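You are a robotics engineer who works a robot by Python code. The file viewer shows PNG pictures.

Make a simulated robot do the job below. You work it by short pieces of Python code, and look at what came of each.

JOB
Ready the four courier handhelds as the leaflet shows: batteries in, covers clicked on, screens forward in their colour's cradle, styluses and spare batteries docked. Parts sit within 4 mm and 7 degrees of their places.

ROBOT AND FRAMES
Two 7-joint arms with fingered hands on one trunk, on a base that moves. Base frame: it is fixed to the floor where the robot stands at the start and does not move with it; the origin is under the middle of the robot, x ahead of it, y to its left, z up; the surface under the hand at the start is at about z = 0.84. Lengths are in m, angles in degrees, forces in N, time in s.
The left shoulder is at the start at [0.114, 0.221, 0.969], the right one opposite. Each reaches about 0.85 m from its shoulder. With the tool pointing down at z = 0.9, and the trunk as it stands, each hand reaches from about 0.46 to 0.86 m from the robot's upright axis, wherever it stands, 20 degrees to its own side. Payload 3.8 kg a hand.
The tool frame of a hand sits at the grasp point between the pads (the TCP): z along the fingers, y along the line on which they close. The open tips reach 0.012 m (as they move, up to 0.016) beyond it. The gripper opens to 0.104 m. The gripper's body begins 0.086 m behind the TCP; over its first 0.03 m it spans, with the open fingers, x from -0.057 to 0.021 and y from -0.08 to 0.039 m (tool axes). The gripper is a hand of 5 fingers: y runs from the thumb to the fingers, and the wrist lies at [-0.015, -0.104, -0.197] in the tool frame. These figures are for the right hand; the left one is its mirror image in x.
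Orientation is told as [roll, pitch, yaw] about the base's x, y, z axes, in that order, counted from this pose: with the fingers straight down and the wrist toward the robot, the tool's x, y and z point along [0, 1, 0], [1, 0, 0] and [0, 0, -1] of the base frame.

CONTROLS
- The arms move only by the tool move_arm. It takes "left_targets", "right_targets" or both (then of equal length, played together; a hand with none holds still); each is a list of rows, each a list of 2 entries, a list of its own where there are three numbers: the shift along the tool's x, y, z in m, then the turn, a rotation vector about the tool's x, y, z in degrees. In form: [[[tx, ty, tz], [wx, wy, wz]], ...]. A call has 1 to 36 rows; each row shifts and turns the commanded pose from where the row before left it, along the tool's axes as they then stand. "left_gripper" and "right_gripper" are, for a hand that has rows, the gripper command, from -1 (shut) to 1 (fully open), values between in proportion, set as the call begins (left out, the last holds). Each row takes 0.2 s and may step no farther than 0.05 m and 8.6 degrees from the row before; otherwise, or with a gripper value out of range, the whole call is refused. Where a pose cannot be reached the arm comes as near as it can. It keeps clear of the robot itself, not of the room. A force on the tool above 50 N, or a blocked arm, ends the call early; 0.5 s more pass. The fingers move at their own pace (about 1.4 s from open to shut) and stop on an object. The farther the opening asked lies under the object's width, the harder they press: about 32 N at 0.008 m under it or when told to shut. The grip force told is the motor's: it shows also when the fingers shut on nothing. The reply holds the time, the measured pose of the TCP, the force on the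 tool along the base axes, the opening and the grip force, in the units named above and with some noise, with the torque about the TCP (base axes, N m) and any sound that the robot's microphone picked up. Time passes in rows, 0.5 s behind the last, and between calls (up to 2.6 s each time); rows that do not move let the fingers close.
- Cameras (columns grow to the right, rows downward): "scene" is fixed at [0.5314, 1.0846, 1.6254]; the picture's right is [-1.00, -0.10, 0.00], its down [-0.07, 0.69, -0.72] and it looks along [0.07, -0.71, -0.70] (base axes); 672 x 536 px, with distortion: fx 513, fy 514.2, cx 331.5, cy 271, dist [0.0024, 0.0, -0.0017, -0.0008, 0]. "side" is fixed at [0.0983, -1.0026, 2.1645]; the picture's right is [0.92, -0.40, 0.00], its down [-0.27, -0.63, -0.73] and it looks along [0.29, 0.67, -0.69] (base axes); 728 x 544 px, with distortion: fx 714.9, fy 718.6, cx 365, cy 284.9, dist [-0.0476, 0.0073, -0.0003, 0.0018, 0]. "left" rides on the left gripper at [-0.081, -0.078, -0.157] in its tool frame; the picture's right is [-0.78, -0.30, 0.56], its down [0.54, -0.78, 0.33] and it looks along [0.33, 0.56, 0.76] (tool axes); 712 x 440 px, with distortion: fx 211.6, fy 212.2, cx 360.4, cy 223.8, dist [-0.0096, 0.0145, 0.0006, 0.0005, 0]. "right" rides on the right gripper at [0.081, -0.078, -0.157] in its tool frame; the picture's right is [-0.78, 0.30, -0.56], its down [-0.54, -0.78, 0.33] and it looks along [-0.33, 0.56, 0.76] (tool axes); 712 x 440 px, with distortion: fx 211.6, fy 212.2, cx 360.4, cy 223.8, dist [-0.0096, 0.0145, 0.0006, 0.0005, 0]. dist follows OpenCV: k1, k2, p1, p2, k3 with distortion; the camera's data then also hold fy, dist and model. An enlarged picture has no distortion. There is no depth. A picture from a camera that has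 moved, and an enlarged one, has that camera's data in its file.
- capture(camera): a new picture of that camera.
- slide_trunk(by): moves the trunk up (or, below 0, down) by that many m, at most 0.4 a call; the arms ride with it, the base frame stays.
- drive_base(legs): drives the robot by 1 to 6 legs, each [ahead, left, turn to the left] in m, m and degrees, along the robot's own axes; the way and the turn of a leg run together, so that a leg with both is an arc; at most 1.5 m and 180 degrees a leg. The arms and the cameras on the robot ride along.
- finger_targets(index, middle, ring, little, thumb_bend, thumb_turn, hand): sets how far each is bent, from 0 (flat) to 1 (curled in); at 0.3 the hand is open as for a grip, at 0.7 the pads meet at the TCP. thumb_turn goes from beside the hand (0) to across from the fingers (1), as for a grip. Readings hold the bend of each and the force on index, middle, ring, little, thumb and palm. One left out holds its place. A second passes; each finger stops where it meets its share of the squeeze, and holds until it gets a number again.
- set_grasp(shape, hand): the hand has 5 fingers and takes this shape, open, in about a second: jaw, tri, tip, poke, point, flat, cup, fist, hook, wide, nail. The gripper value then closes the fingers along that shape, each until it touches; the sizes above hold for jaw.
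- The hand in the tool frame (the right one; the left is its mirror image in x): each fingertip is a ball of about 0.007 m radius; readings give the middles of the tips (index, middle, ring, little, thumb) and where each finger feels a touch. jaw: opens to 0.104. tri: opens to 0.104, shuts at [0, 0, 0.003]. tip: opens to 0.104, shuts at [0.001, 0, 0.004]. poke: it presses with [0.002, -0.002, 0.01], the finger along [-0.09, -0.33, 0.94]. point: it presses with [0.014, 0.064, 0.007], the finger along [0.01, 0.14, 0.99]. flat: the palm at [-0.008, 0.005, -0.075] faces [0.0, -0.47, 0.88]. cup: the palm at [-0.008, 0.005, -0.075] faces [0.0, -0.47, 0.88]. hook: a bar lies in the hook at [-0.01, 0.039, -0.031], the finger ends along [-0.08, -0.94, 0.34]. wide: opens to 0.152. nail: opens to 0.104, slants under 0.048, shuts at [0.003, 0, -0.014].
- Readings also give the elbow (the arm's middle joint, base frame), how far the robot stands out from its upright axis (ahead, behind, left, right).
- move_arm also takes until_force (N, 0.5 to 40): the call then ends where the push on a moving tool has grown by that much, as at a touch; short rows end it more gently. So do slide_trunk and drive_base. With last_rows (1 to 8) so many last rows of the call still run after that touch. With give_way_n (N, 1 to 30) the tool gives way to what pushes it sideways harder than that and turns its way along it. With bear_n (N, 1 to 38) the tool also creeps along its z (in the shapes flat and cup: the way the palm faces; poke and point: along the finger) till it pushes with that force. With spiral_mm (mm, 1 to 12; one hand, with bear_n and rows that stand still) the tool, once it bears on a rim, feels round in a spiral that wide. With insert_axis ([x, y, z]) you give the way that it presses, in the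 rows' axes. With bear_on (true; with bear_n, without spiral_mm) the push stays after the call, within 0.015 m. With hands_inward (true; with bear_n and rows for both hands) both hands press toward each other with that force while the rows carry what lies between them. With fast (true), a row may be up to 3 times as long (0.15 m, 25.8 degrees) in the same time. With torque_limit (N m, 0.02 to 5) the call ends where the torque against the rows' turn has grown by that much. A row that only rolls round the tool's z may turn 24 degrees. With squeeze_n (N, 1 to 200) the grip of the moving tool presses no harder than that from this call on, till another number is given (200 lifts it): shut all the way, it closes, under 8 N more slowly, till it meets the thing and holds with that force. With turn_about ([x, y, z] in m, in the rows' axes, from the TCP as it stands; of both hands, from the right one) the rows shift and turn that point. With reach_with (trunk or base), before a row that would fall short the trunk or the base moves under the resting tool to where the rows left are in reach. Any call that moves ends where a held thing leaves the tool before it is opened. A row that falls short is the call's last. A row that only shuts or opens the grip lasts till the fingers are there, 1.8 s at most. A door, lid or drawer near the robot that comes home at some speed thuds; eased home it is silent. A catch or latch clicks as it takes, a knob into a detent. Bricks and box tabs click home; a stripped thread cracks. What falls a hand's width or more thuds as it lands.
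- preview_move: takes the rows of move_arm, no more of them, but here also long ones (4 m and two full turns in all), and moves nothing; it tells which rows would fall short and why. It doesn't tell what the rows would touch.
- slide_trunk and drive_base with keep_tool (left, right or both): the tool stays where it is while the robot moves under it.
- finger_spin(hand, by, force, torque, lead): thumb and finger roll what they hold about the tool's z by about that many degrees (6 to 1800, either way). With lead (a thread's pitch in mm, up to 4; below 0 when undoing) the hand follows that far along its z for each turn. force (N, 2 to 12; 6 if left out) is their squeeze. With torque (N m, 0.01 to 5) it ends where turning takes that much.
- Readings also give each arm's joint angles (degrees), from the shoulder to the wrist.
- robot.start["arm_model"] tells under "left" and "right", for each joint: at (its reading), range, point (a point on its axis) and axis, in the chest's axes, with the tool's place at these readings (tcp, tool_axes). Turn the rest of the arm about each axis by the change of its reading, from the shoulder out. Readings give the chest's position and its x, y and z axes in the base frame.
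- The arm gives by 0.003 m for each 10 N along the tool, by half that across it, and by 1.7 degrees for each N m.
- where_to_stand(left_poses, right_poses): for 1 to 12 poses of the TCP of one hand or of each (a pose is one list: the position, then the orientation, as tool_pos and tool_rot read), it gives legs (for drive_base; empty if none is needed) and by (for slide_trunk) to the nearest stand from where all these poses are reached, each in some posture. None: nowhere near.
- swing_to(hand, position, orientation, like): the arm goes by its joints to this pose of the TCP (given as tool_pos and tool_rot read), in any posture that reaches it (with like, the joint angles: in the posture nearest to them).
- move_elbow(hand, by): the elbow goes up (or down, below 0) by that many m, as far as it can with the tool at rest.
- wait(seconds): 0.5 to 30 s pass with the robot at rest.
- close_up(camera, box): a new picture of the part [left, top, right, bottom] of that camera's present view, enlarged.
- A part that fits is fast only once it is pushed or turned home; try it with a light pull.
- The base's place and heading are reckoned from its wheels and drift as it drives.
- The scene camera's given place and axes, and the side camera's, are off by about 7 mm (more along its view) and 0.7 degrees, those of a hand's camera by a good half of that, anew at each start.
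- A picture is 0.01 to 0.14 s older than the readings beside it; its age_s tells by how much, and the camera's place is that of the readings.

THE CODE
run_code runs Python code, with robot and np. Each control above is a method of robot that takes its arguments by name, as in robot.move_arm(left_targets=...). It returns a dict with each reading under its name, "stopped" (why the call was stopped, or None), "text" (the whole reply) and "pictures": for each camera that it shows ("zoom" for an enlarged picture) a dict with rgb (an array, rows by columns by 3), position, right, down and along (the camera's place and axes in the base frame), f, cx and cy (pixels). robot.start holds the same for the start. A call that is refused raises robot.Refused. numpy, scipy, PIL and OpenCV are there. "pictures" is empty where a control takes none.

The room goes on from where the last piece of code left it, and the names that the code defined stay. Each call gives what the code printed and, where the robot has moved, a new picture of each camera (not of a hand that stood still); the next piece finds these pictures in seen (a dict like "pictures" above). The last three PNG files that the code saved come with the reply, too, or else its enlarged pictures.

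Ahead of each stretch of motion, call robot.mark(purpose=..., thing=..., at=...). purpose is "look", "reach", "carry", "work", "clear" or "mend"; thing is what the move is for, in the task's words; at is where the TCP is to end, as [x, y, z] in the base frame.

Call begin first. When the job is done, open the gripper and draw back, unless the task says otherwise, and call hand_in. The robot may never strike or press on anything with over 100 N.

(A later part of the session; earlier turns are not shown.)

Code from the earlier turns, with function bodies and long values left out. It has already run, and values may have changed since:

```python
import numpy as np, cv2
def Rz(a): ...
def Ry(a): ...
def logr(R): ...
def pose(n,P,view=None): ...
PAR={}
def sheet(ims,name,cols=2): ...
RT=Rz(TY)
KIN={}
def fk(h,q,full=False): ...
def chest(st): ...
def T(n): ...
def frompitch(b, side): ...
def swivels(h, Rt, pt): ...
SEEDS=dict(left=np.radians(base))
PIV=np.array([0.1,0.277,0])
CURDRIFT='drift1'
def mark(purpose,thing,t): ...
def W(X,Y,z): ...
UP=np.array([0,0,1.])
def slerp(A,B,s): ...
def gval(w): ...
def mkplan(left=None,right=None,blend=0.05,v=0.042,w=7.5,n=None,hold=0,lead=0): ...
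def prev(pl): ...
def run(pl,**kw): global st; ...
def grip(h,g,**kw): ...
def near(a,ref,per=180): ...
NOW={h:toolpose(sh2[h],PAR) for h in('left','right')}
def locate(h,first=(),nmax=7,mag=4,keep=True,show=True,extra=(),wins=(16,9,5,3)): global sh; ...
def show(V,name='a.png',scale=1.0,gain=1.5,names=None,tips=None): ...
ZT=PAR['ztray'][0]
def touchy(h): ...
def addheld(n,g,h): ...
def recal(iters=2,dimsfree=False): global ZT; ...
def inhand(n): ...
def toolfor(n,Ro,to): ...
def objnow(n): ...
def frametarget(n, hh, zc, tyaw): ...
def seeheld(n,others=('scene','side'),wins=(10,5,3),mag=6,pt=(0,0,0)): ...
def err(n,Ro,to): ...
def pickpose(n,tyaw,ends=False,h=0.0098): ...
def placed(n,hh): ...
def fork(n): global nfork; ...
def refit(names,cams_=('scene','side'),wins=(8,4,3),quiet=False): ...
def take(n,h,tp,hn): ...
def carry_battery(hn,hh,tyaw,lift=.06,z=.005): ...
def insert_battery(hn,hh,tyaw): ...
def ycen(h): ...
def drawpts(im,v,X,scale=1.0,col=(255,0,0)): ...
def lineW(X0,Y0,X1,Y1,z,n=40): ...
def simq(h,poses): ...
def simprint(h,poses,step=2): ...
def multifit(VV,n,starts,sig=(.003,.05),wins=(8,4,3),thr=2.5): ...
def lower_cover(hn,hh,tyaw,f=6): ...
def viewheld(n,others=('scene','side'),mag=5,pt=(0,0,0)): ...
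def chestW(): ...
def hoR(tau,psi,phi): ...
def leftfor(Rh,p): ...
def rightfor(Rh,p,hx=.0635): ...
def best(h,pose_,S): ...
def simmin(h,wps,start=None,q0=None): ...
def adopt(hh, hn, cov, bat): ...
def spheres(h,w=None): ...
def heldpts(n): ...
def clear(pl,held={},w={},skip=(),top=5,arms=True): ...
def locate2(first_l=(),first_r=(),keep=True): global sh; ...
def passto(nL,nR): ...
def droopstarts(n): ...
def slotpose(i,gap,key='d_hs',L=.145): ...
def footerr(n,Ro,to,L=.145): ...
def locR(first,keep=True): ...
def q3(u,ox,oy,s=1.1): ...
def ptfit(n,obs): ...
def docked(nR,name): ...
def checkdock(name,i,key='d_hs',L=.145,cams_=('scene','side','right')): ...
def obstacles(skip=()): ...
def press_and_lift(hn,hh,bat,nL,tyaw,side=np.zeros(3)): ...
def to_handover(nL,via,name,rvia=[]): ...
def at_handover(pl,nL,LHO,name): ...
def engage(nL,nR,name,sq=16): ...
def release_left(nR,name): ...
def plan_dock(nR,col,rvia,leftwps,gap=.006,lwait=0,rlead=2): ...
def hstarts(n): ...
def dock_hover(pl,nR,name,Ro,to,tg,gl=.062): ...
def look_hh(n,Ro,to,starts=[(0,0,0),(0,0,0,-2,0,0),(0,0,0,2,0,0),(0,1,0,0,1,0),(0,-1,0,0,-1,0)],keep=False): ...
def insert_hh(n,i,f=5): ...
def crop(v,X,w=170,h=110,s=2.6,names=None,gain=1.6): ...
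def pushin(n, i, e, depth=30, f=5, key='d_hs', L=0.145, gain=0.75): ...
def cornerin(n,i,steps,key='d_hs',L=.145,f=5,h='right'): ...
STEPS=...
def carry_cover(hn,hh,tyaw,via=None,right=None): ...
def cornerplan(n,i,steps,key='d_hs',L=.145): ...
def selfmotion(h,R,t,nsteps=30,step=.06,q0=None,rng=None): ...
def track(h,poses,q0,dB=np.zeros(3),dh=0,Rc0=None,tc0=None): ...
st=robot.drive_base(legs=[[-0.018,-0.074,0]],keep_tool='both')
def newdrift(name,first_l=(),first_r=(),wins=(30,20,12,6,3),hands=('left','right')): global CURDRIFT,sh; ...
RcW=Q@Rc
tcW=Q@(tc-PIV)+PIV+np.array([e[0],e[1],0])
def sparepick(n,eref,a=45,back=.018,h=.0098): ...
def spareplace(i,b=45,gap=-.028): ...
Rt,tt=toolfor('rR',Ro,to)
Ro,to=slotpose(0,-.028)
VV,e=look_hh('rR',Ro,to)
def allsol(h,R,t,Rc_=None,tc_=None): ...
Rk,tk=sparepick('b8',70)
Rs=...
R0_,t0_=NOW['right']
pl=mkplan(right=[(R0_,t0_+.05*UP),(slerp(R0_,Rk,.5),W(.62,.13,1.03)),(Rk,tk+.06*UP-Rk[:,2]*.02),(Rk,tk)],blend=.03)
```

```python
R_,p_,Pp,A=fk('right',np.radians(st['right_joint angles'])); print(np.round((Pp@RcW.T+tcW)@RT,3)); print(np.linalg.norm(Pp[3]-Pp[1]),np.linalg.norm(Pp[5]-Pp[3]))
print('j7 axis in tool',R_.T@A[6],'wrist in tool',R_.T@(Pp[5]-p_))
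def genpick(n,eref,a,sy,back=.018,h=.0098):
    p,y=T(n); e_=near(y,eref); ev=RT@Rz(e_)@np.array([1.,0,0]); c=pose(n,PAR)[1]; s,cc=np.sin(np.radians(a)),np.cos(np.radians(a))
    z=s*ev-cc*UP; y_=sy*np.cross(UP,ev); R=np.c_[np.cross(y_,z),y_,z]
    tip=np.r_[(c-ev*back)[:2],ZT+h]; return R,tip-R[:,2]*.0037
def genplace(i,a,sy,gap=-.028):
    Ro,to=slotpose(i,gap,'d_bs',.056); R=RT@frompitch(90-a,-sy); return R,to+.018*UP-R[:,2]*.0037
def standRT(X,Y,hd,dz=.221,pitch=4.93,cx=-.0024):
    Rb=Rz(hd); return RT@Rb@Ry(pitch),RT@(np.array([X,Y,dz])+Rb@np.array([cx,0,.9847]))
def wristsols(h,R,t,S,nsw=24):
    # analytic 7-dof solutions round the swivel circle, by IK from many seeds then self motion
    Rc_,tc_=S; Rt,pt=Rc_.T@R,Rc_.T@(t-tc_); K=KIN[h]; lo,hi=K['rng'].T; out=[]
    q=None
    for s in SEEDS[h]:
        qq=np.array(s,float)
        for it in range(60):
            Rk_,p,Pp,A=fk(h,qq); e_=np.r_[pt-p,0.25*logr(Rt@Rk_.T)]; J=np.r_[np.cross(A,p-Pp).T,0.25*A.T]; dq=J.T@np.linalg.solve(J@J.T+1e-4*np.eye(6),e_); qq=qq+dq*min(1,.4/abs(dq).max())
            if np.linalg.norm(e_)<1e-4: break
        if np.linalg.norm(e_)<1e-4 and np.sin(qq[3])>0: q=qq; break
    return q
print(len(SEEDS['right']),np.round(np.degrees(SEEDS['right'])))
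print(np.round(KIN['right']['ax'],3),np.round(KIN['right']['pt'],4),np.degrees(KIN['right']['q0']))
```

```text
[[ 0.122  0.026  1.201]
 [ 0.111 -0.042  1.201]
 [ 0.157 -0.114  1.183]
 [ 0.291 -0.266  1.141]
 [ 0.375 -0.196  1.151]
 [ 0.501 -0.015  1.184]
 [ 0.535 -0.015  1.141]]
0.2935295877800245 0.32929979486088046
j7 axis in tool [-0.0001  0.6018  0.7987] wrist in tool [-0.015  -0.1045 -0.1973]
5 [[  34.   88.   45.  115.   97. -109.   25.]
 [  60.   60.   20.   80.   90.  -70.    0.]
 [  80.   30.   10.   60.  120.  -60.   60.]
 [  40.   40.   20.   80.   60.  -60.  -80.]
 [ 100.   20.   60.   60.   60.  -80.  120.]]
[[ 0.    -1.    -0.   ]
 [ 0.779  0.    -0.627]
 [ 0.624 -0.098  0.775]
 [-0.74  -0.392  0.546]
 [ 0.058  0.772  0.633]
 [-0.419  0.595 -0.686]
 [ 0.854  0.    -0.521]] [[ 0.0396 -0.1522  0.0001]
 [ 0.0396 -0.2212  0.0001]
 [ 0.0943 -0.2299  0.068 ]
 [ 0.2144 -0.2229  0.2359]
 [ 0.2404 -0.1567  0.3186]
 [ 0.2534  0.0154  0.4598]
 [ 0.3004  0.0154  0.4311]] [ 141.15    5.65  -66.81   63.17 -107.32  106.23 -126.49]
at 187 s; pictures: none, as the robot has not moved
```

```python
WR=np.array([-.015,-.1045,-.1973])
def armfix(h,R,t,S,q3=-75):
    Rc_,tc_=S; Rt,pt=Rc_.T@R,Rc_.T@(t-tc_); wr=pt+Rt@(WR*[1 if h=='right' else -1,1,1]); q=np.radians([80,50,q3,100,0,0,0.])
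    for it in range(50):
        Rk_,p,Pp,A=fk(h,q); e_=wr-Pp[5]
        if np.linalg.norm(e_)<1e-5: break
        J=np.cross(A[[0,1,3]],Pp[5]-Pp[[0,1,3]]).T; dq=np.linalg.solve(J.T@J+1e-5*np.eye(3),J.T@e_); q[[0,1,3]]+=dq*min(1,.4/abs(dq).max())
    if np.linalg.norm(e_)>1e-3: return None
    sols=[]
    for s in([-100,60,-120],[80,-60,60],[0,60,0],[0,-60,0],[100,60,100],[-100,-60,-100]):
        w=q.copy(); w[4:]=np.radians(s)
        for it in range(40):
            Rk_,p,Pp,A=fk(h,w); e_=logr(Rt@Rk_.T)
            if np.linalg.norm(e_)<1e-5: break
            J=A[4:].T; dq=np.linalg.solve(J.T@J+1e-4*np.eye(3),J.T@e_); w[4:]+=dq*min(1,.5/abs(dq).max())
        if np.linalg.norm(e_)<1e-3:
            w=np.degrees(w); w[4:]=(w[4:]+180)%360-180
            if w[5]<0: w[4:]=[(w[4]+360)%360-180,-w[5],(w[6]+360)%360-180]
            return w,(Rc_@Pp[3]+tc_)@RT,(Rc_@Pp[5]+tc_)@RT
def desc(h,R,t,S,q3=-75):
    r=armfix(h,R,t,S,q3)
    if r is None: return '--'
    w,el,wr=r; f=lambda a:(a+360)%360-180
    return f"{np.round(w[:4]).astype(int)} A({w[4]:.0f},{w[5]:.0f},{w[6]:.0f}) B({f(w[4]):.0f},{-w[5]:.0f},{f(w[6]):.0f}) el{np.round(el,2)} wr{np.round(wr,2)}"
S1=(RcW,tcW); S2=standRT(.135,.46,0)
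print('now',desc('right',*NOW['right'],S1))
for S,nm in((S1,'S1'),(S2,'S2')):
    print(nm)
    for n,er,a,sy in[('b8',70,30,-1),('b8',70,15,-1),('b8',-110,15,1),('b8',-110,15,-1),('b6',0,45,1),('b6',0,30,1),('b6',0,30,-1),('b6',180,20,-1),('b7',0,45,1),('b7',0,30,-1),('b7',180,20,-1),('b1',0,45,1),('b1',0,30,-1)]:
        print(' ',n,er,a,sy,desc('right',*genpick(n,er,a,sy),S))
    for i in(0,1,3):
        for a,sy in((45,1),(30,1),(30,-1),(15,-1)): print('  slot',i,a,sy,desc('right',*genplace(i,a,sy),S))
```

```text
now [ 79  47 -75 113] A(-131,75,-123) B(49,-75,57) el[ 0.29 -0.27  1.15] wr[ 0.5  -0.02  1.18]
S1
  b8 70 30 -1 [ 53  26 -75 103] A(-165,64,-80) B(15,-64,100) el[ 0.3  -0.18  1.02] wr[0.48 0.1  1.02]
  b8 70 15 -1 [ 56  17 -75  98] A(-162,79,-89) B(18,-79,91) el[ 0.33 -0.14  1.03] wr[0.49 0.15 1.04]
  b8 -110 15 1 [ 61 -11 -75  65] A(-168,99,-108) B(12,-99,72) el[0.36 0.   1.05] wr[0.54 0.28 1.05]
  b8 -110 15 -1 --
  b6 0 45 1 [ 50 -10 -75  71] A(-155,40,140) B(25,-40,-40) el[0.33 0.   1.01] wr[0.49 0.29 1.01]
  b6 0 30 1 [ 59 -14 -75  61] A(-131,46,135) B(49,-46,-45) el[0.35 0.02 1.04] wr[0.53 0.3  1.04]
  b6 0 30 -1 --
  b6 180 20 -1 --
  b7 0 45 1 [ 57  -1 -75  69] A(-163,41,162) B(17,-41,-18) el[ 0.35 -0.05  1.03] wr[0.55 0.21 1.01]
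  b7 0 30 -1 --
  b7 180 20 -1 --
  b1 0 45 1 --
  b1 0 30 -1 --
  slot 0 45 1 [ 44  29 -75 120] A(170,118,-23) B(-10,-118,157) el[ 0.27 -0.19  1.  ] wr[0.39 0.12 1.03]
  slot 0 30 1 [ 35  30 -75 119] A(149,111,-17) B(-31,-111,163) el[ 0.23 -0.18  0.97] wr[0.36 0.12 0.99]
  slot 0 30 -1 [ 46  70 -75 127] A(-165,13,155) B(15,-13,-25) el[ 0.16 -0.32  1.11] wr[ 0.38 -0.09  1.01]
  slot 0 15 -1 [ 37  69 -75 125] A(110,15,-138) B(-70,-15,42) el[ 0.14 -0.31  1.09] wr[ 0.35 -0.09  0.96]
  slot 1 45 1 [ 47  47 -75 126] A(178,109,-19) B(-2,-109,161) el[ 0.23 -0.26  1.04] wr[0.39 0.03 1.03]
  slot 1 30 1 [ 38  47 -75 125] A(158,103,-11) B(-22,-103,169) el[ 0.2  -0.26  1.02] wr[0.36 0.03 0.99]
  slot 1 30 -1 [ 47  81 -75 122] A(-34,5,27) B(146,-5,-153) el[ 0.12 -0.33  1.15] wr[ 0.38 -0.18  1.01]
  slot 1 15 -1 [ 39  79 -75 120] A(58,17,-80) B(-122,-17,100) el[ 0.12 -0.33  1.14] wr[ 0.35 -0.18  0.96]
  slot 3 45 1 [ 51  76 -75 124] A(-172,79,-18) B(8,-79,162) el[ 0.14 -0.33  1.14] wr[ 0.39 -0.14  1.03]
  slot 3 30 1 [ 42  76 -75 124] A(168,76,0) B(-12,-76,-180) el[ 0.13 -0.33  1.13] wr[ 0.36 -0.14  0.99]
  slot 3 30 -1 [ 49  88 -75  99] A(-5,35,-0) B(175,-35,180) el[ 0.09 -0.33  1.18] wr[ 0.38 -0.35  1.01]
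  slot 3 15 -1 [ 41  87 -75  96] A(22,41,-37) B(-158,-41,143) el[ 0.1  -0.33  1.17] wr[ 0.35 -0.35  0.96]
S2
  b8 70 30 -1 [ 50  84 -75 116] A(-146,27,-86) B(34,-27,94) el[ 0.22 -0.05  1.16] wr[0.48 0.1  1.02]
  b8 70 15 -1 [ 55  78 -75 119] A(-145,48,-94) B(35,-48,86) el[ 0.24 -0.04  1.15] wr[0.49 0.15 1.04]
  b8 -110 15 1 [ 60  54 -75 111] A(-153,89,-106) B(27,-89,74) el[0.34 0.02 1.1 ] wr[0.54 0.28 1.05]
  b8 -110 15 -1 [ 74  24 -75  45] A(-93,117,48) B(87,-117,-132) el[0.43 0.15 1.11] wr[0.75 0.23 1.04]
  b6 0 45 1 [ 50  54 -75 117] A(-141,28,143) B(39,-28,-37) el[0.31 0.02 1.07] wr[0.49 0.29 1.01]
  b6 0 30 1 [ 57  51 -75 111] A(-114,38,132) B(66,-38,-48) el[0.34 0.03 1.08] wr[0.53 0.3  1.04]
  b6 0 30 -1 [ 50  15 -75  99] A(-175,120,-24) B(5,-120,156) el[0.38 0.19 1.  ] wr[0.49 0.5  1.02]
  b6 180 20 -1 [ 72  17 -75  47] A(-70,84,115) B(110,-84,-65) el[0.44 0.18 1.1 ] wr[0.74 0.31 1.04]
  b7 0 45 1 [ 55  59 -75 105] A(-146,25,159) B(34,-25,-21) el[0.31 0.   1.1 ] wr[0.55 0.21 1.01]
  b7 0 30 -1 [ 62  21 -75  79] A(-159,113,-16) B(21,-113,164) el[0.41 0.16 1.06] wr[0.62 0.41 1.02]
  b7 180 20 -1 --
  b1 0 45 1 [ 67   5 -75  50] A(-105,26,105) B(75,-26,-75) el[0.44 0.24 1.07] wr[0.69 0.44 1.01]
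  b1 0 30 -1 --
  slot 0 45 1 [ 41  97 -75 133] A(-174,74,-4) B(6,-74,176) el[ 0.18 -0.05  1.21] wr[0.39 0.12 1.03]
  slot 0 30 1 [ 31  95 -75 131] A(165,76,17) B(-15,-76,-163) el[ 0.18 -0.05  1.2 ] wr[0.36 0.12 0.99]
  slot 0 30 -1 [ 33 106 -75 103] A(25,42,-27) B(-155,-42,153) el[ 0.15 -0.05  1.25] wr[ 0.38 -0.09  1.01]
  slot 0 15 -1 [ 24 102 -75 100] A(43,54,-54) B(-137,-54,126) el[ 0.17 -0.05  1.24] wr[ 0.35 -0.09  0.96]
  slot 1 45 1 [ 39 104 -75 123] A(-174,57,-3) B(6,-57,177) el[ 0.15 -0.05  1.24] wr[0.39 0.03 1.03]
  slot 1 30 1 [ 29 102 -75 122] A(163,61,24) B(-17,-61,-156) el[ 0.17 -0.05  1.24] wr[0.36 0.03 0.99]
  slot 1 30 -1 [ 33 101 -75  84] A(19,56,-19) B(-161,-56,161) el[ 0.17 -0.05  1.23] wr[ 0.38 -0.18  1.01]
  slot 1 15 -1 [ 25  97 -75  80] A(36,66,-42) B(-144,-66,138) el[ 0.18 -0.05  1.21] wr[ 0.35 -0.18  0.96]
  slot 3 45 1 [ 37 104 -75  93] A(-172,26,-6) B(8,-26,174) el[ 0.16 -0.05  1.24] wr[ 0.39 -0.14  1.03]
  slot 3 30 1 [ 27 102 -75  91] A(150,33,43) B(-30,-33,-137) el[ 0.17 -0.05  1.24] wr[ 0.36 -0.14  0.99]
  slot 3 30 -1 --
  slot 3 15 -1 --
at 187 s; pictures: none, as the robot has not moved
```

```python
R0_,t0_=NOW['right']
for a in(20,):
    Rk,tk=genpick('b8',70,a,-1); Rs,ts=genplace(0,a,-1,gap=.005)
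    for q3 in(-60,-75,-90,-105): print(q3,desc('right',Rk,tk,S1,q3),'|',desc('right',Rs,ts,S1,q3))
pl=mkplan(right=[(R0_,t0_+.05*UP),(slerp(R0_,Rk,.6),W(.61,.13,1.02)),(Rk,tk+.05*UP),(Rk,tk)],blend=.03); simprint('right',pl['right']); print(prev(pl).split('\n')[0])
clear(pl,w={'right':.046},top=8)
```

```text
-60 [ 41  15 -60 100] A(-172,77,-99) B(8,-77,81) el[ 0.28 -0.12  0.98] wr[0.49 0.13 1.04] | [ 30  70 -60 131] A(169,11,170) B(-11,-11,-10) el[ 0.13 -0.32  1.1 ] wr[ 0.36 -0.09  1.01]
-75 [ 55  21 -75 100] A(-163,74,-86) B(17,-74,94) el[ 0.32 -0.15  1.03] wr[0.49 0.13 1.04] | [ 44  72 -75 131] A(151,12,-169) B(-29,-12,11) el[ 0.15 -0.32  1.12] wr[ 0.36 -0.09  1.01]
-90 [ 69  22 -90 100] A(-155,70,-74) B(25,-70,106) el[ 0.35 -0.17  1.08] wr[0.49 0.13 1.04] | [ 58  73 -90 131] A(140,15,-155) B(-40,-15,25) el[ 0.16 -0.32  1.13] wr[ 0.36 -0.09  1.01]
-105 [  84   21 -105  100] A(-148,64,-63) B(32,-64,117) el[ 0.37 -0.16  1.14] wr[0.49 0.13 1.04] | [  73   72 -105  131] A(132,17,-145) B(-48,-17,35) el[ 0.17 -0.32  1.15] wr[ 0.36 -0.09  1.01]
0 [  80   47  -75  114 -129   76 -123] err 0.0000 mg 30 el [ 0.29 -0.27  1.15] wr [ 0.5  -0.02  1.2 ]
2 [  87   41  -77  113 -126   79 -113] err 0.0000 mg 31 el [ 0.32 -0.25  1.17] wr [0.5  0.02 1.23]
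4 [  89   31  -83  111 -130   80  -94] err 0.0000 mg 33 el [ 0.35 -0.21  1.18] wr [0.49 0.09 1.21]
6 [  86   26  -91  108 -138   74  -79] err 0.0000 mg 26 el [ 0.36 -0.19  1.16] wr [0.49 0.12 1.14]
8 [  82   22  -99  103 -146   68  -67] err 0.0000 mg 18 el [ 0.37 -0.17  1.13] wr [0.49 0.13 1.07]
10 [  82   21 -104  100 -148   65  -64] err 0.0000 mg 16 el [ 0.37 -0.16  1.13] wr [0.49 0.13 1.04]
every row is in reach
clearance: r/table hand3 -0mm@10; r/b8 hand3 4mm@10; r/rimR hand13 12mm@10; r/Rd hand8 14mm@0; r/Yd hand13 40mm@0; r/dock hand15 49mm@10; r/leaflet hand5 84mm@10; r/b7 hand0 98mm@10
at 187 s; pictures: scene, side
```

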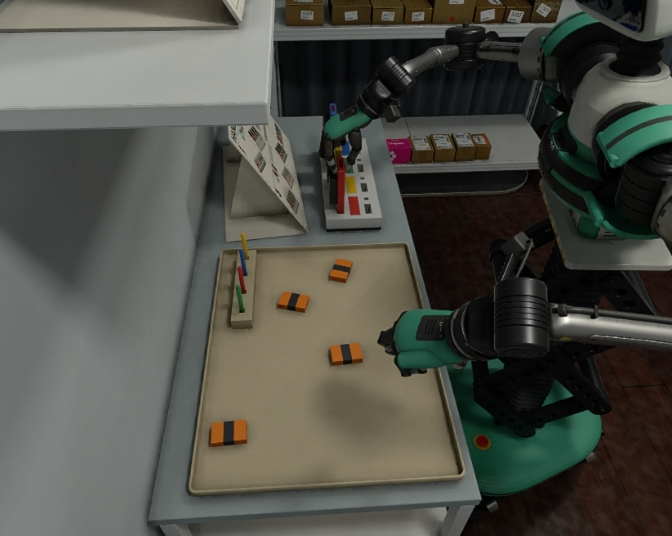

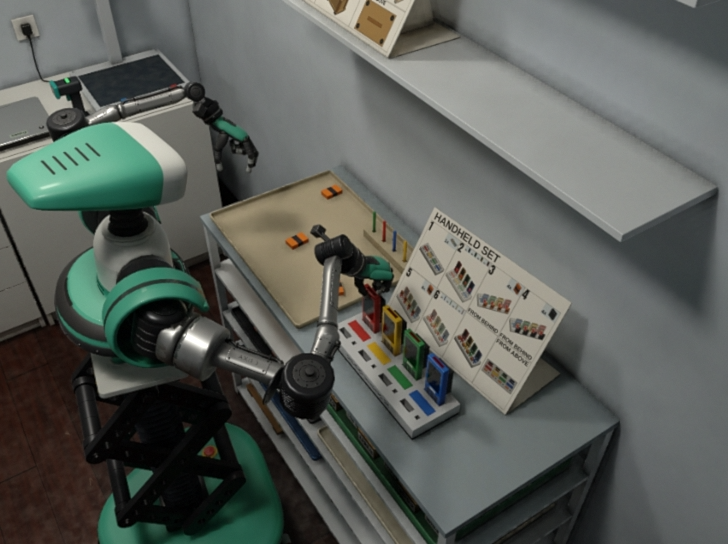

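```python
SLOTS={'sr':0,'sy':1,'sg':2,'sb':3}
def stypick(n,b=55,yaw=0,dz=.012):
    R=RT@Rz(yaw)@frompitch(b,-1); return R,pose(n,PAR)[1]-dz*UP-R[:,2]*.0037
def styplace(i,b=55,yaw=0,dz=.012,gap=-.028,L=.095):
    Ro,to=slotpose(i,gap,'d_ss',L); R=RT@Rz(yaw)@frompitch(b,-1); return R,to+(L/2-dz)*UP-R[:,2]*.0037
for X,Y,hd in[(.13,.48,8),(.135,.48,0),(.13,.52,4)]:
    S=standRT(X,Y,hd); print('STAND',X,Y,hd)
    print('  b8',desc('right',*genpick('b8',70,20,-1),S)); print('  s0',desc('right',*genplace(0,20,-1),S))
    for n,i in(('b7',1),('b6',2),('b1',3)):
        print(' ',n,desc('right',*genpick(n,0,35,1),S)); print('  s%d'%i,desc('right',*genplace(i,35,1),S))
    for n in('sy','sg'): print(' ',n,desc('right',*stypick(n),S))
    for i in(0,3): print('  h%d'%i,desc('right',*styplace(i),S))
```

```text
STAND 0.13 0.48 8
  b8 [ 48  95 -75 121] A(-148,32,-83) B(32,-32,97) el[ 0.25 -0.02  1.2 ] wr[0.49 0.13 1.04]
  s0 [  9 110 -75  98] A(55,65,-56) B(-125,-65,124) el[ 0.24 -0.01  1.28] wr[ 0.36 -0.09  0.98]
  b7 [ 56  72 -75 106] A(-120,24,147) B(60,-24,-33) el[0.33 0.01 1.13] wr[0.58 0.21 1.03]
  s1 [ 19 114 -75 122] A(166,57,35) B(-14,-57,-145) el[ 0.22 -0.01  1.29] wr[0.37 0.03 1.  ]
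  b6 [ 53  67 -75 120] A(-123,28,139) B(57,-28,-41) el[0.34 0.03 1.11] wr[0.52 0.29 1.03]
  s2 [ 15 114 -75 107] A(158,44,47) B(-22,-44,-133) el[ 0.23 -0.01  1.3 ] wr[ 0.37 -0.06  1.  ]
  b1 [ 69  19 -75  56] A(-97,34,109) B(83,-34,-71) el[0.47 0.24 1.09] wr[0.72 0.44 1.03]
  s3 [ 11 110 -75  89] A(146,33,62) B(-34,-33,-118) el[ 0.24 -0.02  1.28] wr[ 0.37 -0.14  1.  ]
  sy [ 62  55 -75  89] A(-172,80,-14) B(8,-80,166) el[0.39 0.07 1.11] wr[0.65 0.26 1.03]
  sg [ 64  33 -75  83] A(-177,94,-14) B(3,-94,166) el[0.44 0.16 1.08] wr[0.65 0.41 1.03]
  h0 [ 26 118 -75 133] A(172,62,26) B(-8,-62,-154) el[ 0.2  -0.01  1.31] wr[0.37 0.08 1.04]
  h3 [ 11 112 -75  82] A(137,26,73) B(-43,-26,-107) el[ 0.24 -0.01  1.29] wr[ 0.37 -0.18  1.04]
STAND 0.135 0.48 0
  b8 [ 53  83 -75 117] A(-142,38,-94) B(38,-38,86) el[ 0.23 -0.03  1.16] wr[0.49 0.13 1.04]
  s0 [ 26 103 -75  97] A(37,53,-44) B(-143,-53,136) el[ 0.17 -0.03  1.24] wr[ 0.36 -0.09  0.98]
  b7 [ 59  60 -75 100] A(-116,29,139) B(64,-29,-41) el[0.32 0.02 1.11] wr[0.58 0.21 1.03]
  s1 [ 32 104 -75 120] A(170,55,17) B(-10,-55,-163) el[ 0.16 -0.03  1.25] wr[0.37 0.03 1.  ]
  b6 [ 55  55 -75 114] A(-118,33,131) B(62,-33,-49) el[0.32 0.03 1.09] wr[0.52 0.29 1.03]
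  s2 [ 31 106 -75 106] A(165,40,23) B(-15,-40,-157) el[ 0.16 -0.03  1.25] wr[ 0.37 -0.06  1.  ]
  b1 [ 71   4 -75  42] A(-91,36,98) B(89,-36,-82) el[0.44 0.27 1.09] wr[0.72 0.44 1.03]
  s3 [ 30 102 -75  87] A(157,26,32) B(-23,-26,-148) el[ 0.16 -0.03  1.23] wr[ 0.37 -0.14  1.  ]
  sy [ 65  42 -75  82] A(-175,78,-19) B(5,-78,161) el[0.38 0.08 1.09] wr[0.65 0.26 1.03]
  sg [ 65  21 -75  74] A(180,90,-17) B(-0,-90,163) el[0.42 0.18 1.07] wr[0.65 0.41 1.03]
  h0 [ 38 107 -75 131] A(176,62,10) B(-4,-62,-170) el[ 0.15 -0.03  1.26] wr[0.37 0.08 1.04]
  h3 [ 35 104 -75  82] A(158,17,30) B(-22,-17,-150) el[ 0.16 -0.03  1.24] wr[ 0.37 -0.18  1.04]
STAND 0.13 0.52 4
  b8 [ 50  92 -75 115] A(-138,29,-97) B(42,-29,83) el[0.22 0.01 1.19] wr[0.49 0.13 1.04]
  s0 [ 19 105 -75  89] A(43,63,-44) B(-137,-63,136) el[0.2  0.01 1.25] wr[ 0.36 -0.09  0.98]
  b7 [ 58  69 -75 101] A(-105,24,129) B(75,-24,-51) el[0.31 0.05 1.13] wr[0.58 0.21 1.03]
  s1 [ 25 110 -75 115] A(166,49,29) B(-14,-49,-151) el[0.18 0.02 1.27] wr[0.37 0.03 1.  ]
  b6 [ 54  67 -75 117] A(-110,27,124) B(70,-27,-56) el[0.31 0.05 1.12] wr[0.52 0.29 1.03]
  s2 [ 23 109 -75  98] A(158,36,39) B(-22,-36,-141) el[0.19 0.02 1.27] wr[ 0.37 -0.06  1.  ]
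  b1 [ 70  18 -75  54] A(-91,36,101) B(89,-36,-79) el[0.45 0.26 1.09] wr[0.72 0.44 1.03]
  s3 [ 22 102 -75  77] A(142,23,55) B(-38,-23,-125) el[0.2  0.01 1.24] wr[ 0.37 -0.14  1.  ]
  sy [ 64  52 -75  84] A(-172,74,-17) B(8,-74,163) el[0.37 0.1  1.1 ] wr[0.65 0.26 1.03]
  sg [ 64  33 -75  81] A(-177,89,-16) B(3,-89,164) el[0.42 0.18 1.08] wr[0.65 0.41 1.03]
  h0 [ 31 115 -75 126] A(173,54,20) B(-7,-54,-160) el[0.17 0.02 1.29] wr[0.37 0.08 1.04]
  h3 [ 26 103 -75  70] A(129,14,67) B(-51,-14,-113) el[0.2  0.01 1.24] wr[ 0.37 -0.18  1.04]
at 187 s; pictures: none, as the robot has not moved
```

```python
R0_,t0_=NOW['right']; Rk,tk=genpick('b8',70,20,-1)
mark('clear','red handheld',t0_+.045*UP); grip('right',gval(.040))
pl=mkplan(right=[(R0_,t0_+.055*UP),(slerp(R0_,Rk,.6),W(.61,.135,1.02)),(Rk,tk+.045*UP)],blend=.03); clear(pl,w={'right':.04},top=5)
mark('reach','spare battery',tk); run(pl)
st=robot.set_grasp(shape='tip',hand='right'); print(st['text'])
V=locate('right',first=['b8']); VV=checkdock('Rd',0); show([V[0]]+VV[:2],scale=.8,gain=1.5)
```

```text
[right 1 rows t=189.2] stop=None dev(mm)=[0.4 0.8 1.1] [-0.   0.1  0. ] F=[0.6, -1.3, 0.2] w=0.0403 ff=[0.0, 0.1, 0.1, 0.0, 0.1, 0.0] q=[77, 46, -73, 113, -132, 76, -124] el=[ 0.3  -0.26  1.14]
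   > right joints allow a turn about the tool's z of: [320.0, -30.0]
clearance: r/Rd hand8 11mm@0; r/b8 hand3 32mm@9; r/Yd hand13 40mm@0; r/table hand3 45mm@9; r/rimR hand3 47mm@9
[right 10 rows t=191.6] stop=None dev(mm)=[-1.9  1.3 -1.3] [0.2 0.5 0. ] F=[0.5, -0.9, -0.9] w=0.0404 ff=[0.0, 0.0, 0.0, 0.0, 0.1, 0.1] q=[66, 22, -80, 104, -154, 77, -81] el=[ 0.35 -0.16  1.07]
   > right joints allow a turn about the tool's z of: [310.0, -60.0]
clock: 192.5
left_tool_pos: [0.4308, 0.6455, 1.0484]
left_tool_rot: [-16.8, 6.1, -17.3]
left_contact_force: [-0.4, -0.5, -0.6]
left_wrist_torque: [0.0, 0.04, 0.0]
left_width: 0.0672
left_grasp_force: 0.1
left_shape: tri
left_bend: [0.45, 0.45, 0.95, 0.96, 0.43, 0.99]
left_finger forces: [0.0, 0.0, 0.1, 0.0, 0.0, 0.0]
left_fingertips: [[-0.0086, 0.0386, 0.0031], [0.0078, 0.0392, 0.004], [0.0251, -0.0069, -0.0548], [0.0354, -0.0077, -0.062], [0.0001, -0.0406, 0.0031]]
left_joint angles: [85.8, 110.3, -76.4, 109.4, 118.6, -68.5, -15.2]
left_elbow: [0.0461, 0.7035, 1.2202]
right_tool_pos: [0.5766, 0.2749, 0.901]
right_tool_rot: [20.1, 0.5, -10.5]
right_contact_force: [-0.2, 0.4, -0.2]
right_wrist_torque: [0.0, -0.03, 0.0]
right_width: 0.0981
right_grasp_force: 0.0
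right_shape: tip
right_bend: [0.3, 0.91, 0.95, 0.96, 0.34, 0.98]
right_finger forces: [0.0, 0.0, 0.0, 0.0, 0.0, 0.0]
right_fingertips: [[0.0013, 0.0587, 0.002], [-0.0095, -0.003, -0.0437], [-0.0254, -0.0072, -0.0554], [-0.0355, -0.0095, -0.0618], [0.0004, -0.0577, 0.0018]]
right_joint angles: [66.1, 22.3, -80.2, 103.8, -153.5, 76.7, -81.3]
right_elbow: [0.3694, -0.1036, 1.0671]
trunk travel left (down, up): [-0.276, 0.181]
robot x, y, heading: [0.0834, 0.1996, 0.4]
stands out: [0.561, 0.379, 0.59, 0.365]
chest position: [0.0797, 0.1993, 1.205]
chest axes: [[0.9962, 0.0033, -0.0865], [-0.0033, 1.0, -0.0001], [0.0865, 0.0004, 0.9963]]
locate right: n=814 med=0.30 inl=0.97 vis-read=[ 0.59  0.38 -0.43] [ 0.01  0.09 -0.1 ] sd=[0.03 0.05 0.03] vis-cmd=[-0.87  1.24 -2.33] [0.29 0.38 0.12]
  score 192.7 [601.18  98.16 924.82] [0.16 0.06 0.04]
  score 192.5 [601.18  98.18 924.82] [0.17 0.06 0.06]
  score 192.3 [601.18  98.18 924.82] [0.16 0.06 0.06]
('scene', None) 92 med|r| 0.33 inl 0.93
('side', None) 79 med|r| 0.57 inl 0.85
('right', 's140r') 84 med|r| 0.38 inl 0.90
  sd [0.08 0.19 0.09] [0.13 0.1  0.19]
Rd off its place (up,-Y,+X) mm [-0.13  0.57  0.02] deg [-0.7   0.14 -0.24]
at 193 s; pictures: scene, right, side, a.png
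```

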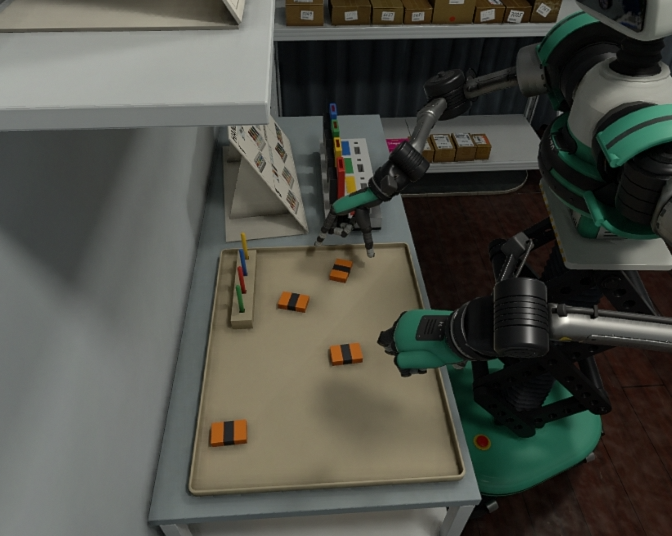

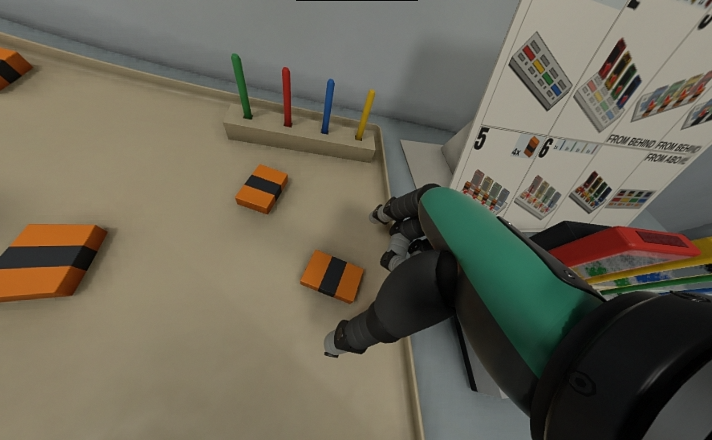

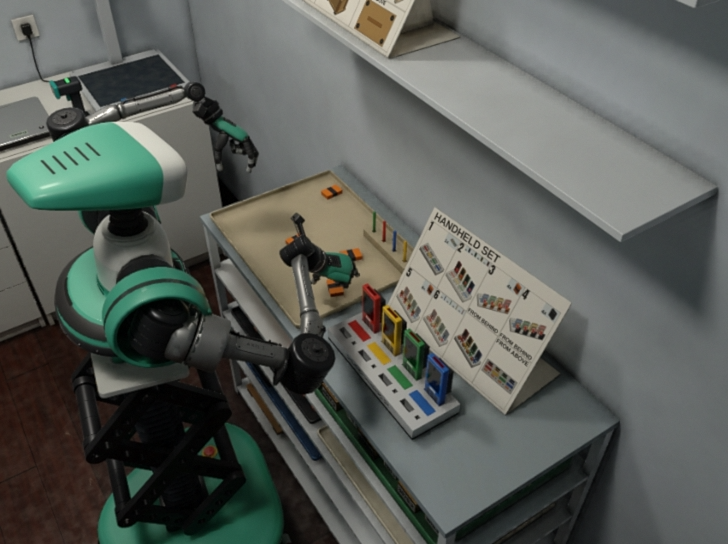

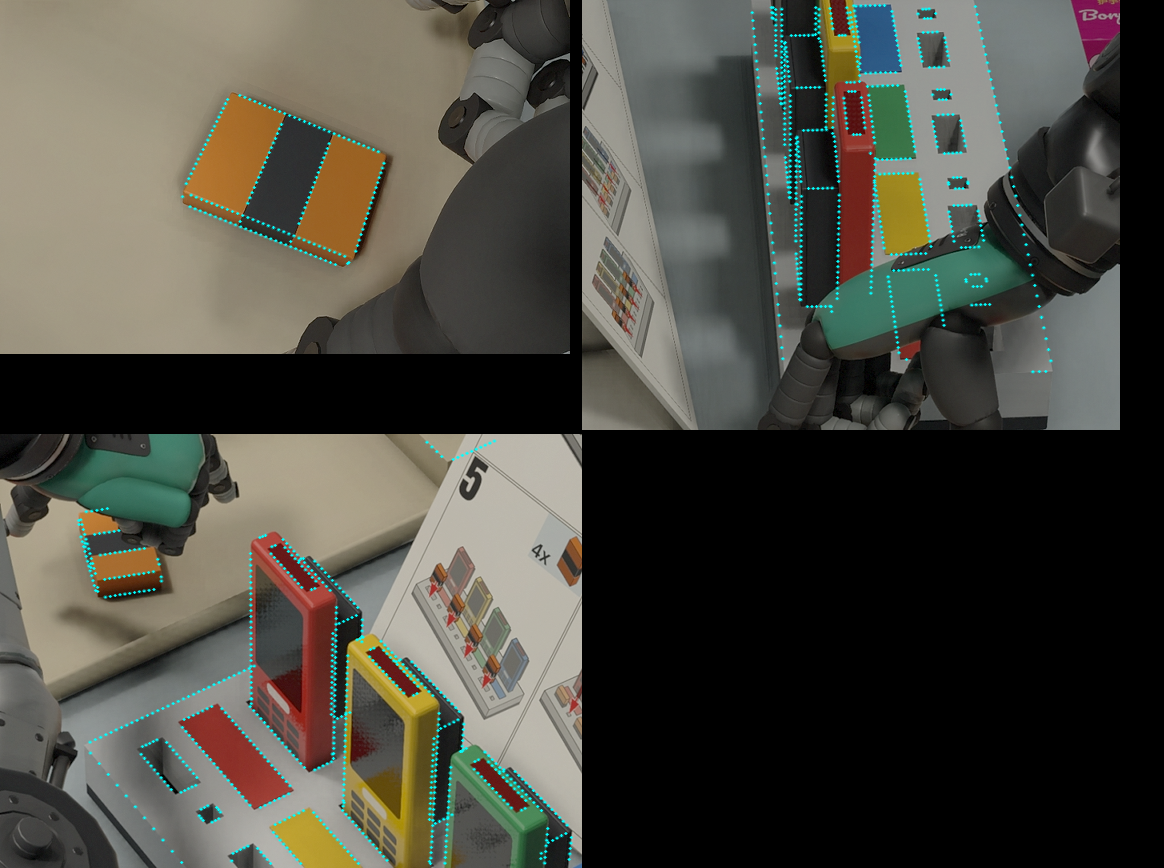

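```python
from PIL import Image
ims=[robot.close_up(camera='right',box=b)['pictures']['zoom']['rgb'] for b in([455,125,625,230],[570,150,700,230],[215,45,395,160],[505,130,615,225])]
sheet([np.clip(255*(i/255.)**(1/1.3),0,255).astype(np.uint8) for i in ims],'a.png')
```

```text
at 193 s; pictures: a.png
```

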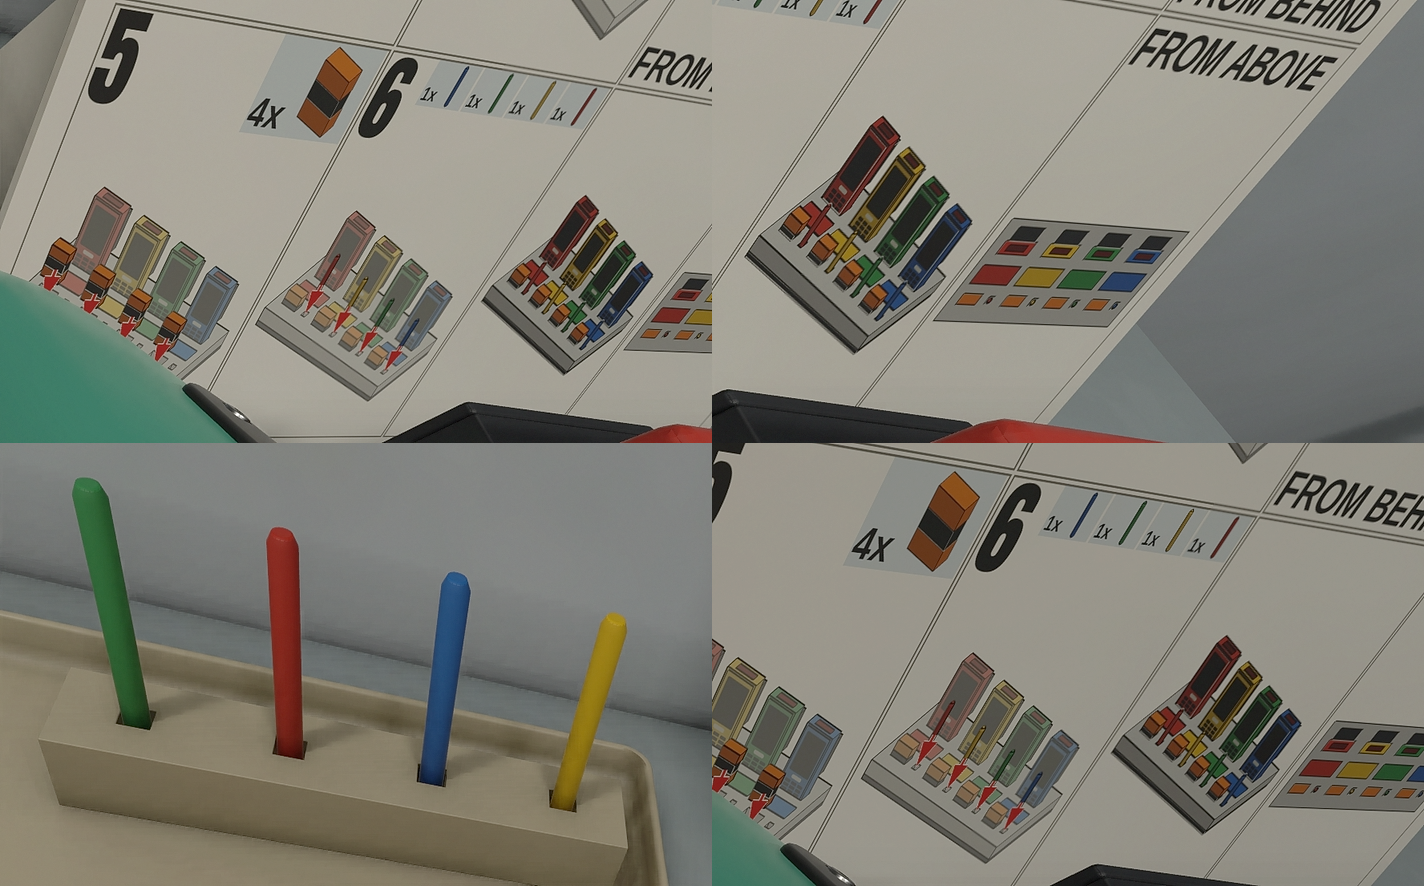

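```python
mark('reach','spare battery',tk)
st=robot.drive_base(legs=[[0.011,0.301,17.2]],keep_tool='right'); print(st['text'])
old={h:NOW[h] for h in NOW}
VA,g=newdrift('drift3',[],[pose('b8',PAR)[1]],hands=('right',))
print(np.round((NOW['right'][1]-old['right'][1])*1000,1))
show([VA[0],VA[1]],scale=.9,gain=1.5)
```

```text
clock: 199.2
left_tool_pos: [0.2433, 1.0322, 1.0496]
left_tool_rot: [-16.8, 6.2, 0.6]
left_contact_force: [0.2, 0.6, 0.3]
left_wrist_torque: [0.02, -0.02, -0.01]
left_width: 0.0672
left_grasp_force: 0.1
left_shape: tri
left_bend: [0.45, 0.45, 0.95, 0.96, 0.43, 0.99]
left_finger forces: [0.1, 0.0, 0.0, 0.1, 0.1, 0.0]
left_fingertips: [[-0.0086, 0.0386, 0.0031], [0.0078, 0.0392, 0.004], [0.0251, -0.0069, -0.0548], [0.0354, -0.0077, -0.062], [0.0001, -0.0406, 0.0031]]
left_joint angles: [85.8, 110.3, -76.4, 109.4, 118.6, -68.5, -15.2]
left_elbow: [-0.141, 0.9717, 1.2185]
right_tool_pos: [0.5792, 0.2848, 0.9024]
right_tool_rot: [20.2, 0.2, -9.8]
right_contact_force: [-0.7, -0.4, 0.0]
right_wrist_torque: [-0.01, 0.02, 0.01]
right_width: 0.0979
right_grasp_force: 0.1
right_shape: tip
right_bend: [0.3, 0.93, 0.95, 0.96, 0.35, 0.97]
right_finger forces: [0.1, 0.0, 0.0, 0.0, 0.0, 0.0]
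right_fingertips: [[0.0002, 0.058, 0.0016], [-0.0092, -0.0046, -0.0467], [-0.0254, -0.0072, -0.0554], [-0.0355, -0.0095, -0.0618], [0.0, -0.0578, 0.0011]]
right_joint angles: [54.3, 98.0, -74.0, 123.9, -135.9, 35.8, -92.9]
right_elbow: [0.2356, 0.0235, 1.2163]
trunk travel left (down, up): [-0.276, 0.18]
robot x, y, heading: [0.0523, 0.499, 17.9]
stands out: [0.501, 0.375, 0.589, 0.58]
chest position: [0.0432, 0.5013, 1.2053]
chest axes: [[0.9477, 0.3072, -0.0864], [-0.3084, 0.9513, 0.0003], [0.0823, 0.0264, 0.9963]]
('right', 's142r') 809 med|r| 0.28 inl 0.97
drift3 [-0.0025 -0.0098 -0.0095] [0.0005 0.0007 0.0011] [array([-0.  , -0.01, -0.79,  1.15,  0.41,  0.4 ])]
[0.7 1.8 0.4]
at 200 s; pictures: scene, right, left, side, a.png
```

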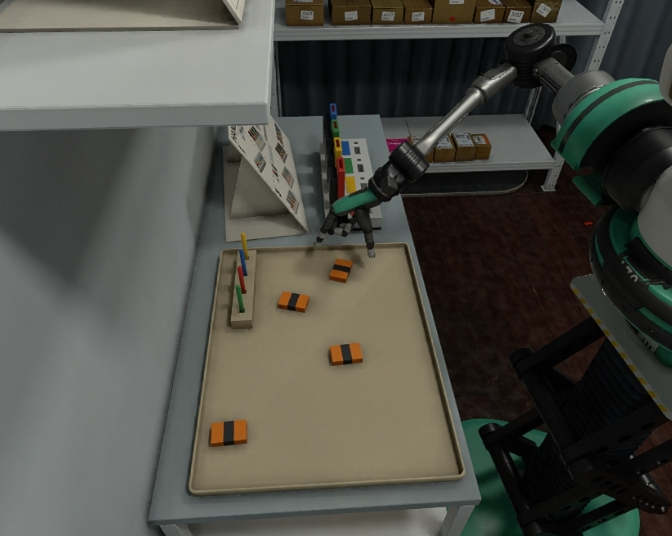

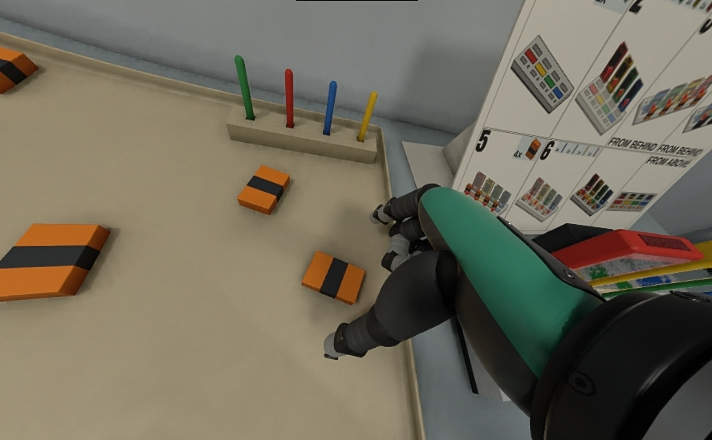

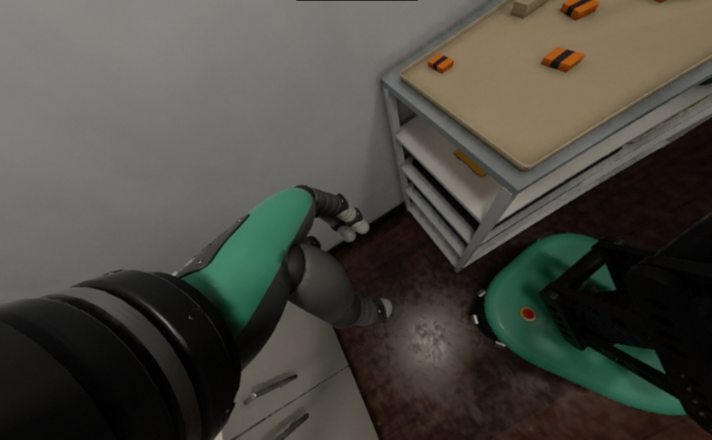

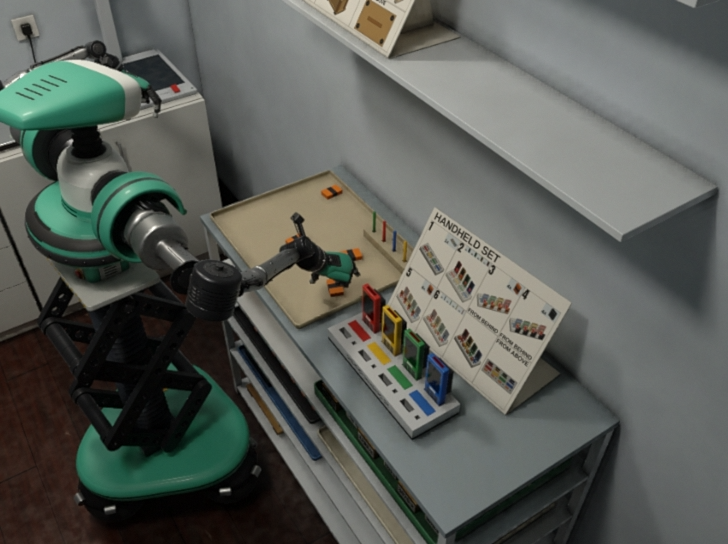

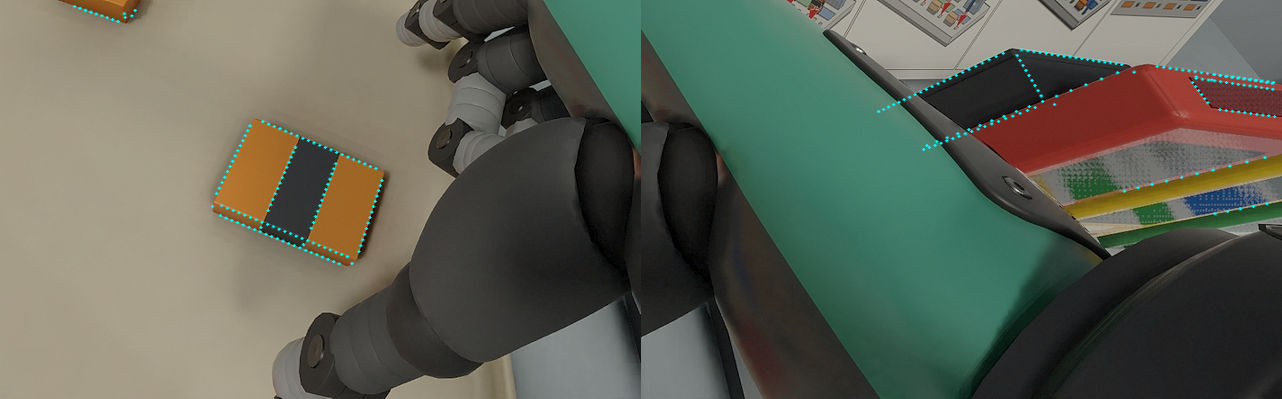

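```python
def standnow():
    global RcW,tcW
    Rc,tc=chest(st); e=PAR[CURDRIFT]; Q=Rz(np.degrees(e[2])); RcW=Q@Rc; tcW=Q@(tc-PIV)+PIV+np.array([e[0],e[1],0]); return RcW,tcW
S2=standnow(); print(tcW@RT)
V=locate('right',first=['b8']); VV=refit(['b8'],('right','scene','side'))
Rk,tk=genpick('b8',70,20,-1,h=.0097)
pl=mkplan(right=[(Rk,tk+.02*UP),(Rk,tk)],v=.011,blend=.01,hold=1); clear(pl,w={'right':.048},top=4); print(prev(pl).split('\n')[0])
run(pl,right_gripper=gval(.048)); print(st['right_fingertips'])
V=locate('right',first=['b8'],keep=False)
Rt,tt=NOW['right']; tips=np.array(st['right_fingertips'])[[0,4]]@Rt.T+tt; Rb,tb=pose('b8',PAR); print('tips in battery',np.round((tips-tb)@Rb*1000,1))
show(V[:1],scale=1,gain=1.5,tips='right')
```

```text
[0.1223 0.4785 1.2053]
locate right: n=816 med=0.31 inl=0.95 vis-read=[-0.02  0.01 -0.81] [0.06 0.02 0.02] sd=[0.03 0.05 0.03] vis-cmd=[ 0.02 -0.02 -0.01] [-0.  0.  0.]
refit b8 change (mm, mrad) [ 0.07 -0.05  1.21] sd [0.07 0.05 3.59]
clearance: r/table hand6 4mm@6; r/b8 hand0 5mm@5; r/rimR hand11 12mm@6; r/dock hand13 48mm@6
every row is in reach
[right 8 rows t=208.7] stop=None dev(mm)=[-0.4  0.3 -0.2] [0.1 0.3 0.1] F=[0.2, 0.3, -0.5] w=0.0473 ff=[0.0, 0.0, 0.0, 0.0, 0.0, 0.0] q=[51, 94, -78, 120, -146, 33, -85] el=[ 0.25 -0.01  1.2 ]
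   > right joints allow a turn about the tool's z of: [360.0, -20.0]
[[0.0001, 0.0297, 0.0044], [-0.0092, -0.0046, -0.0467], [-0.0246, -0.0076, -0.0565], [-0.0355, -0.0081, -0.0619], [0.0003, -0.0318, 0.0027]]
locate right: n=726 med=0.29 inl=0.90 vis-read=[-0.07  0.18  0.14] [-0.01  0.09  0.06] sd=[0.05 0.04 0.1 ] vis-cmd=[-0.36  0.69  0.27] [ 0.16  0.28 -0.01]
tips in battery [[-17.1 -29.2   2.1]
 [-17.4  32.3   4.1]]
at 209 s; pictures: scene, right, side, a.png
```

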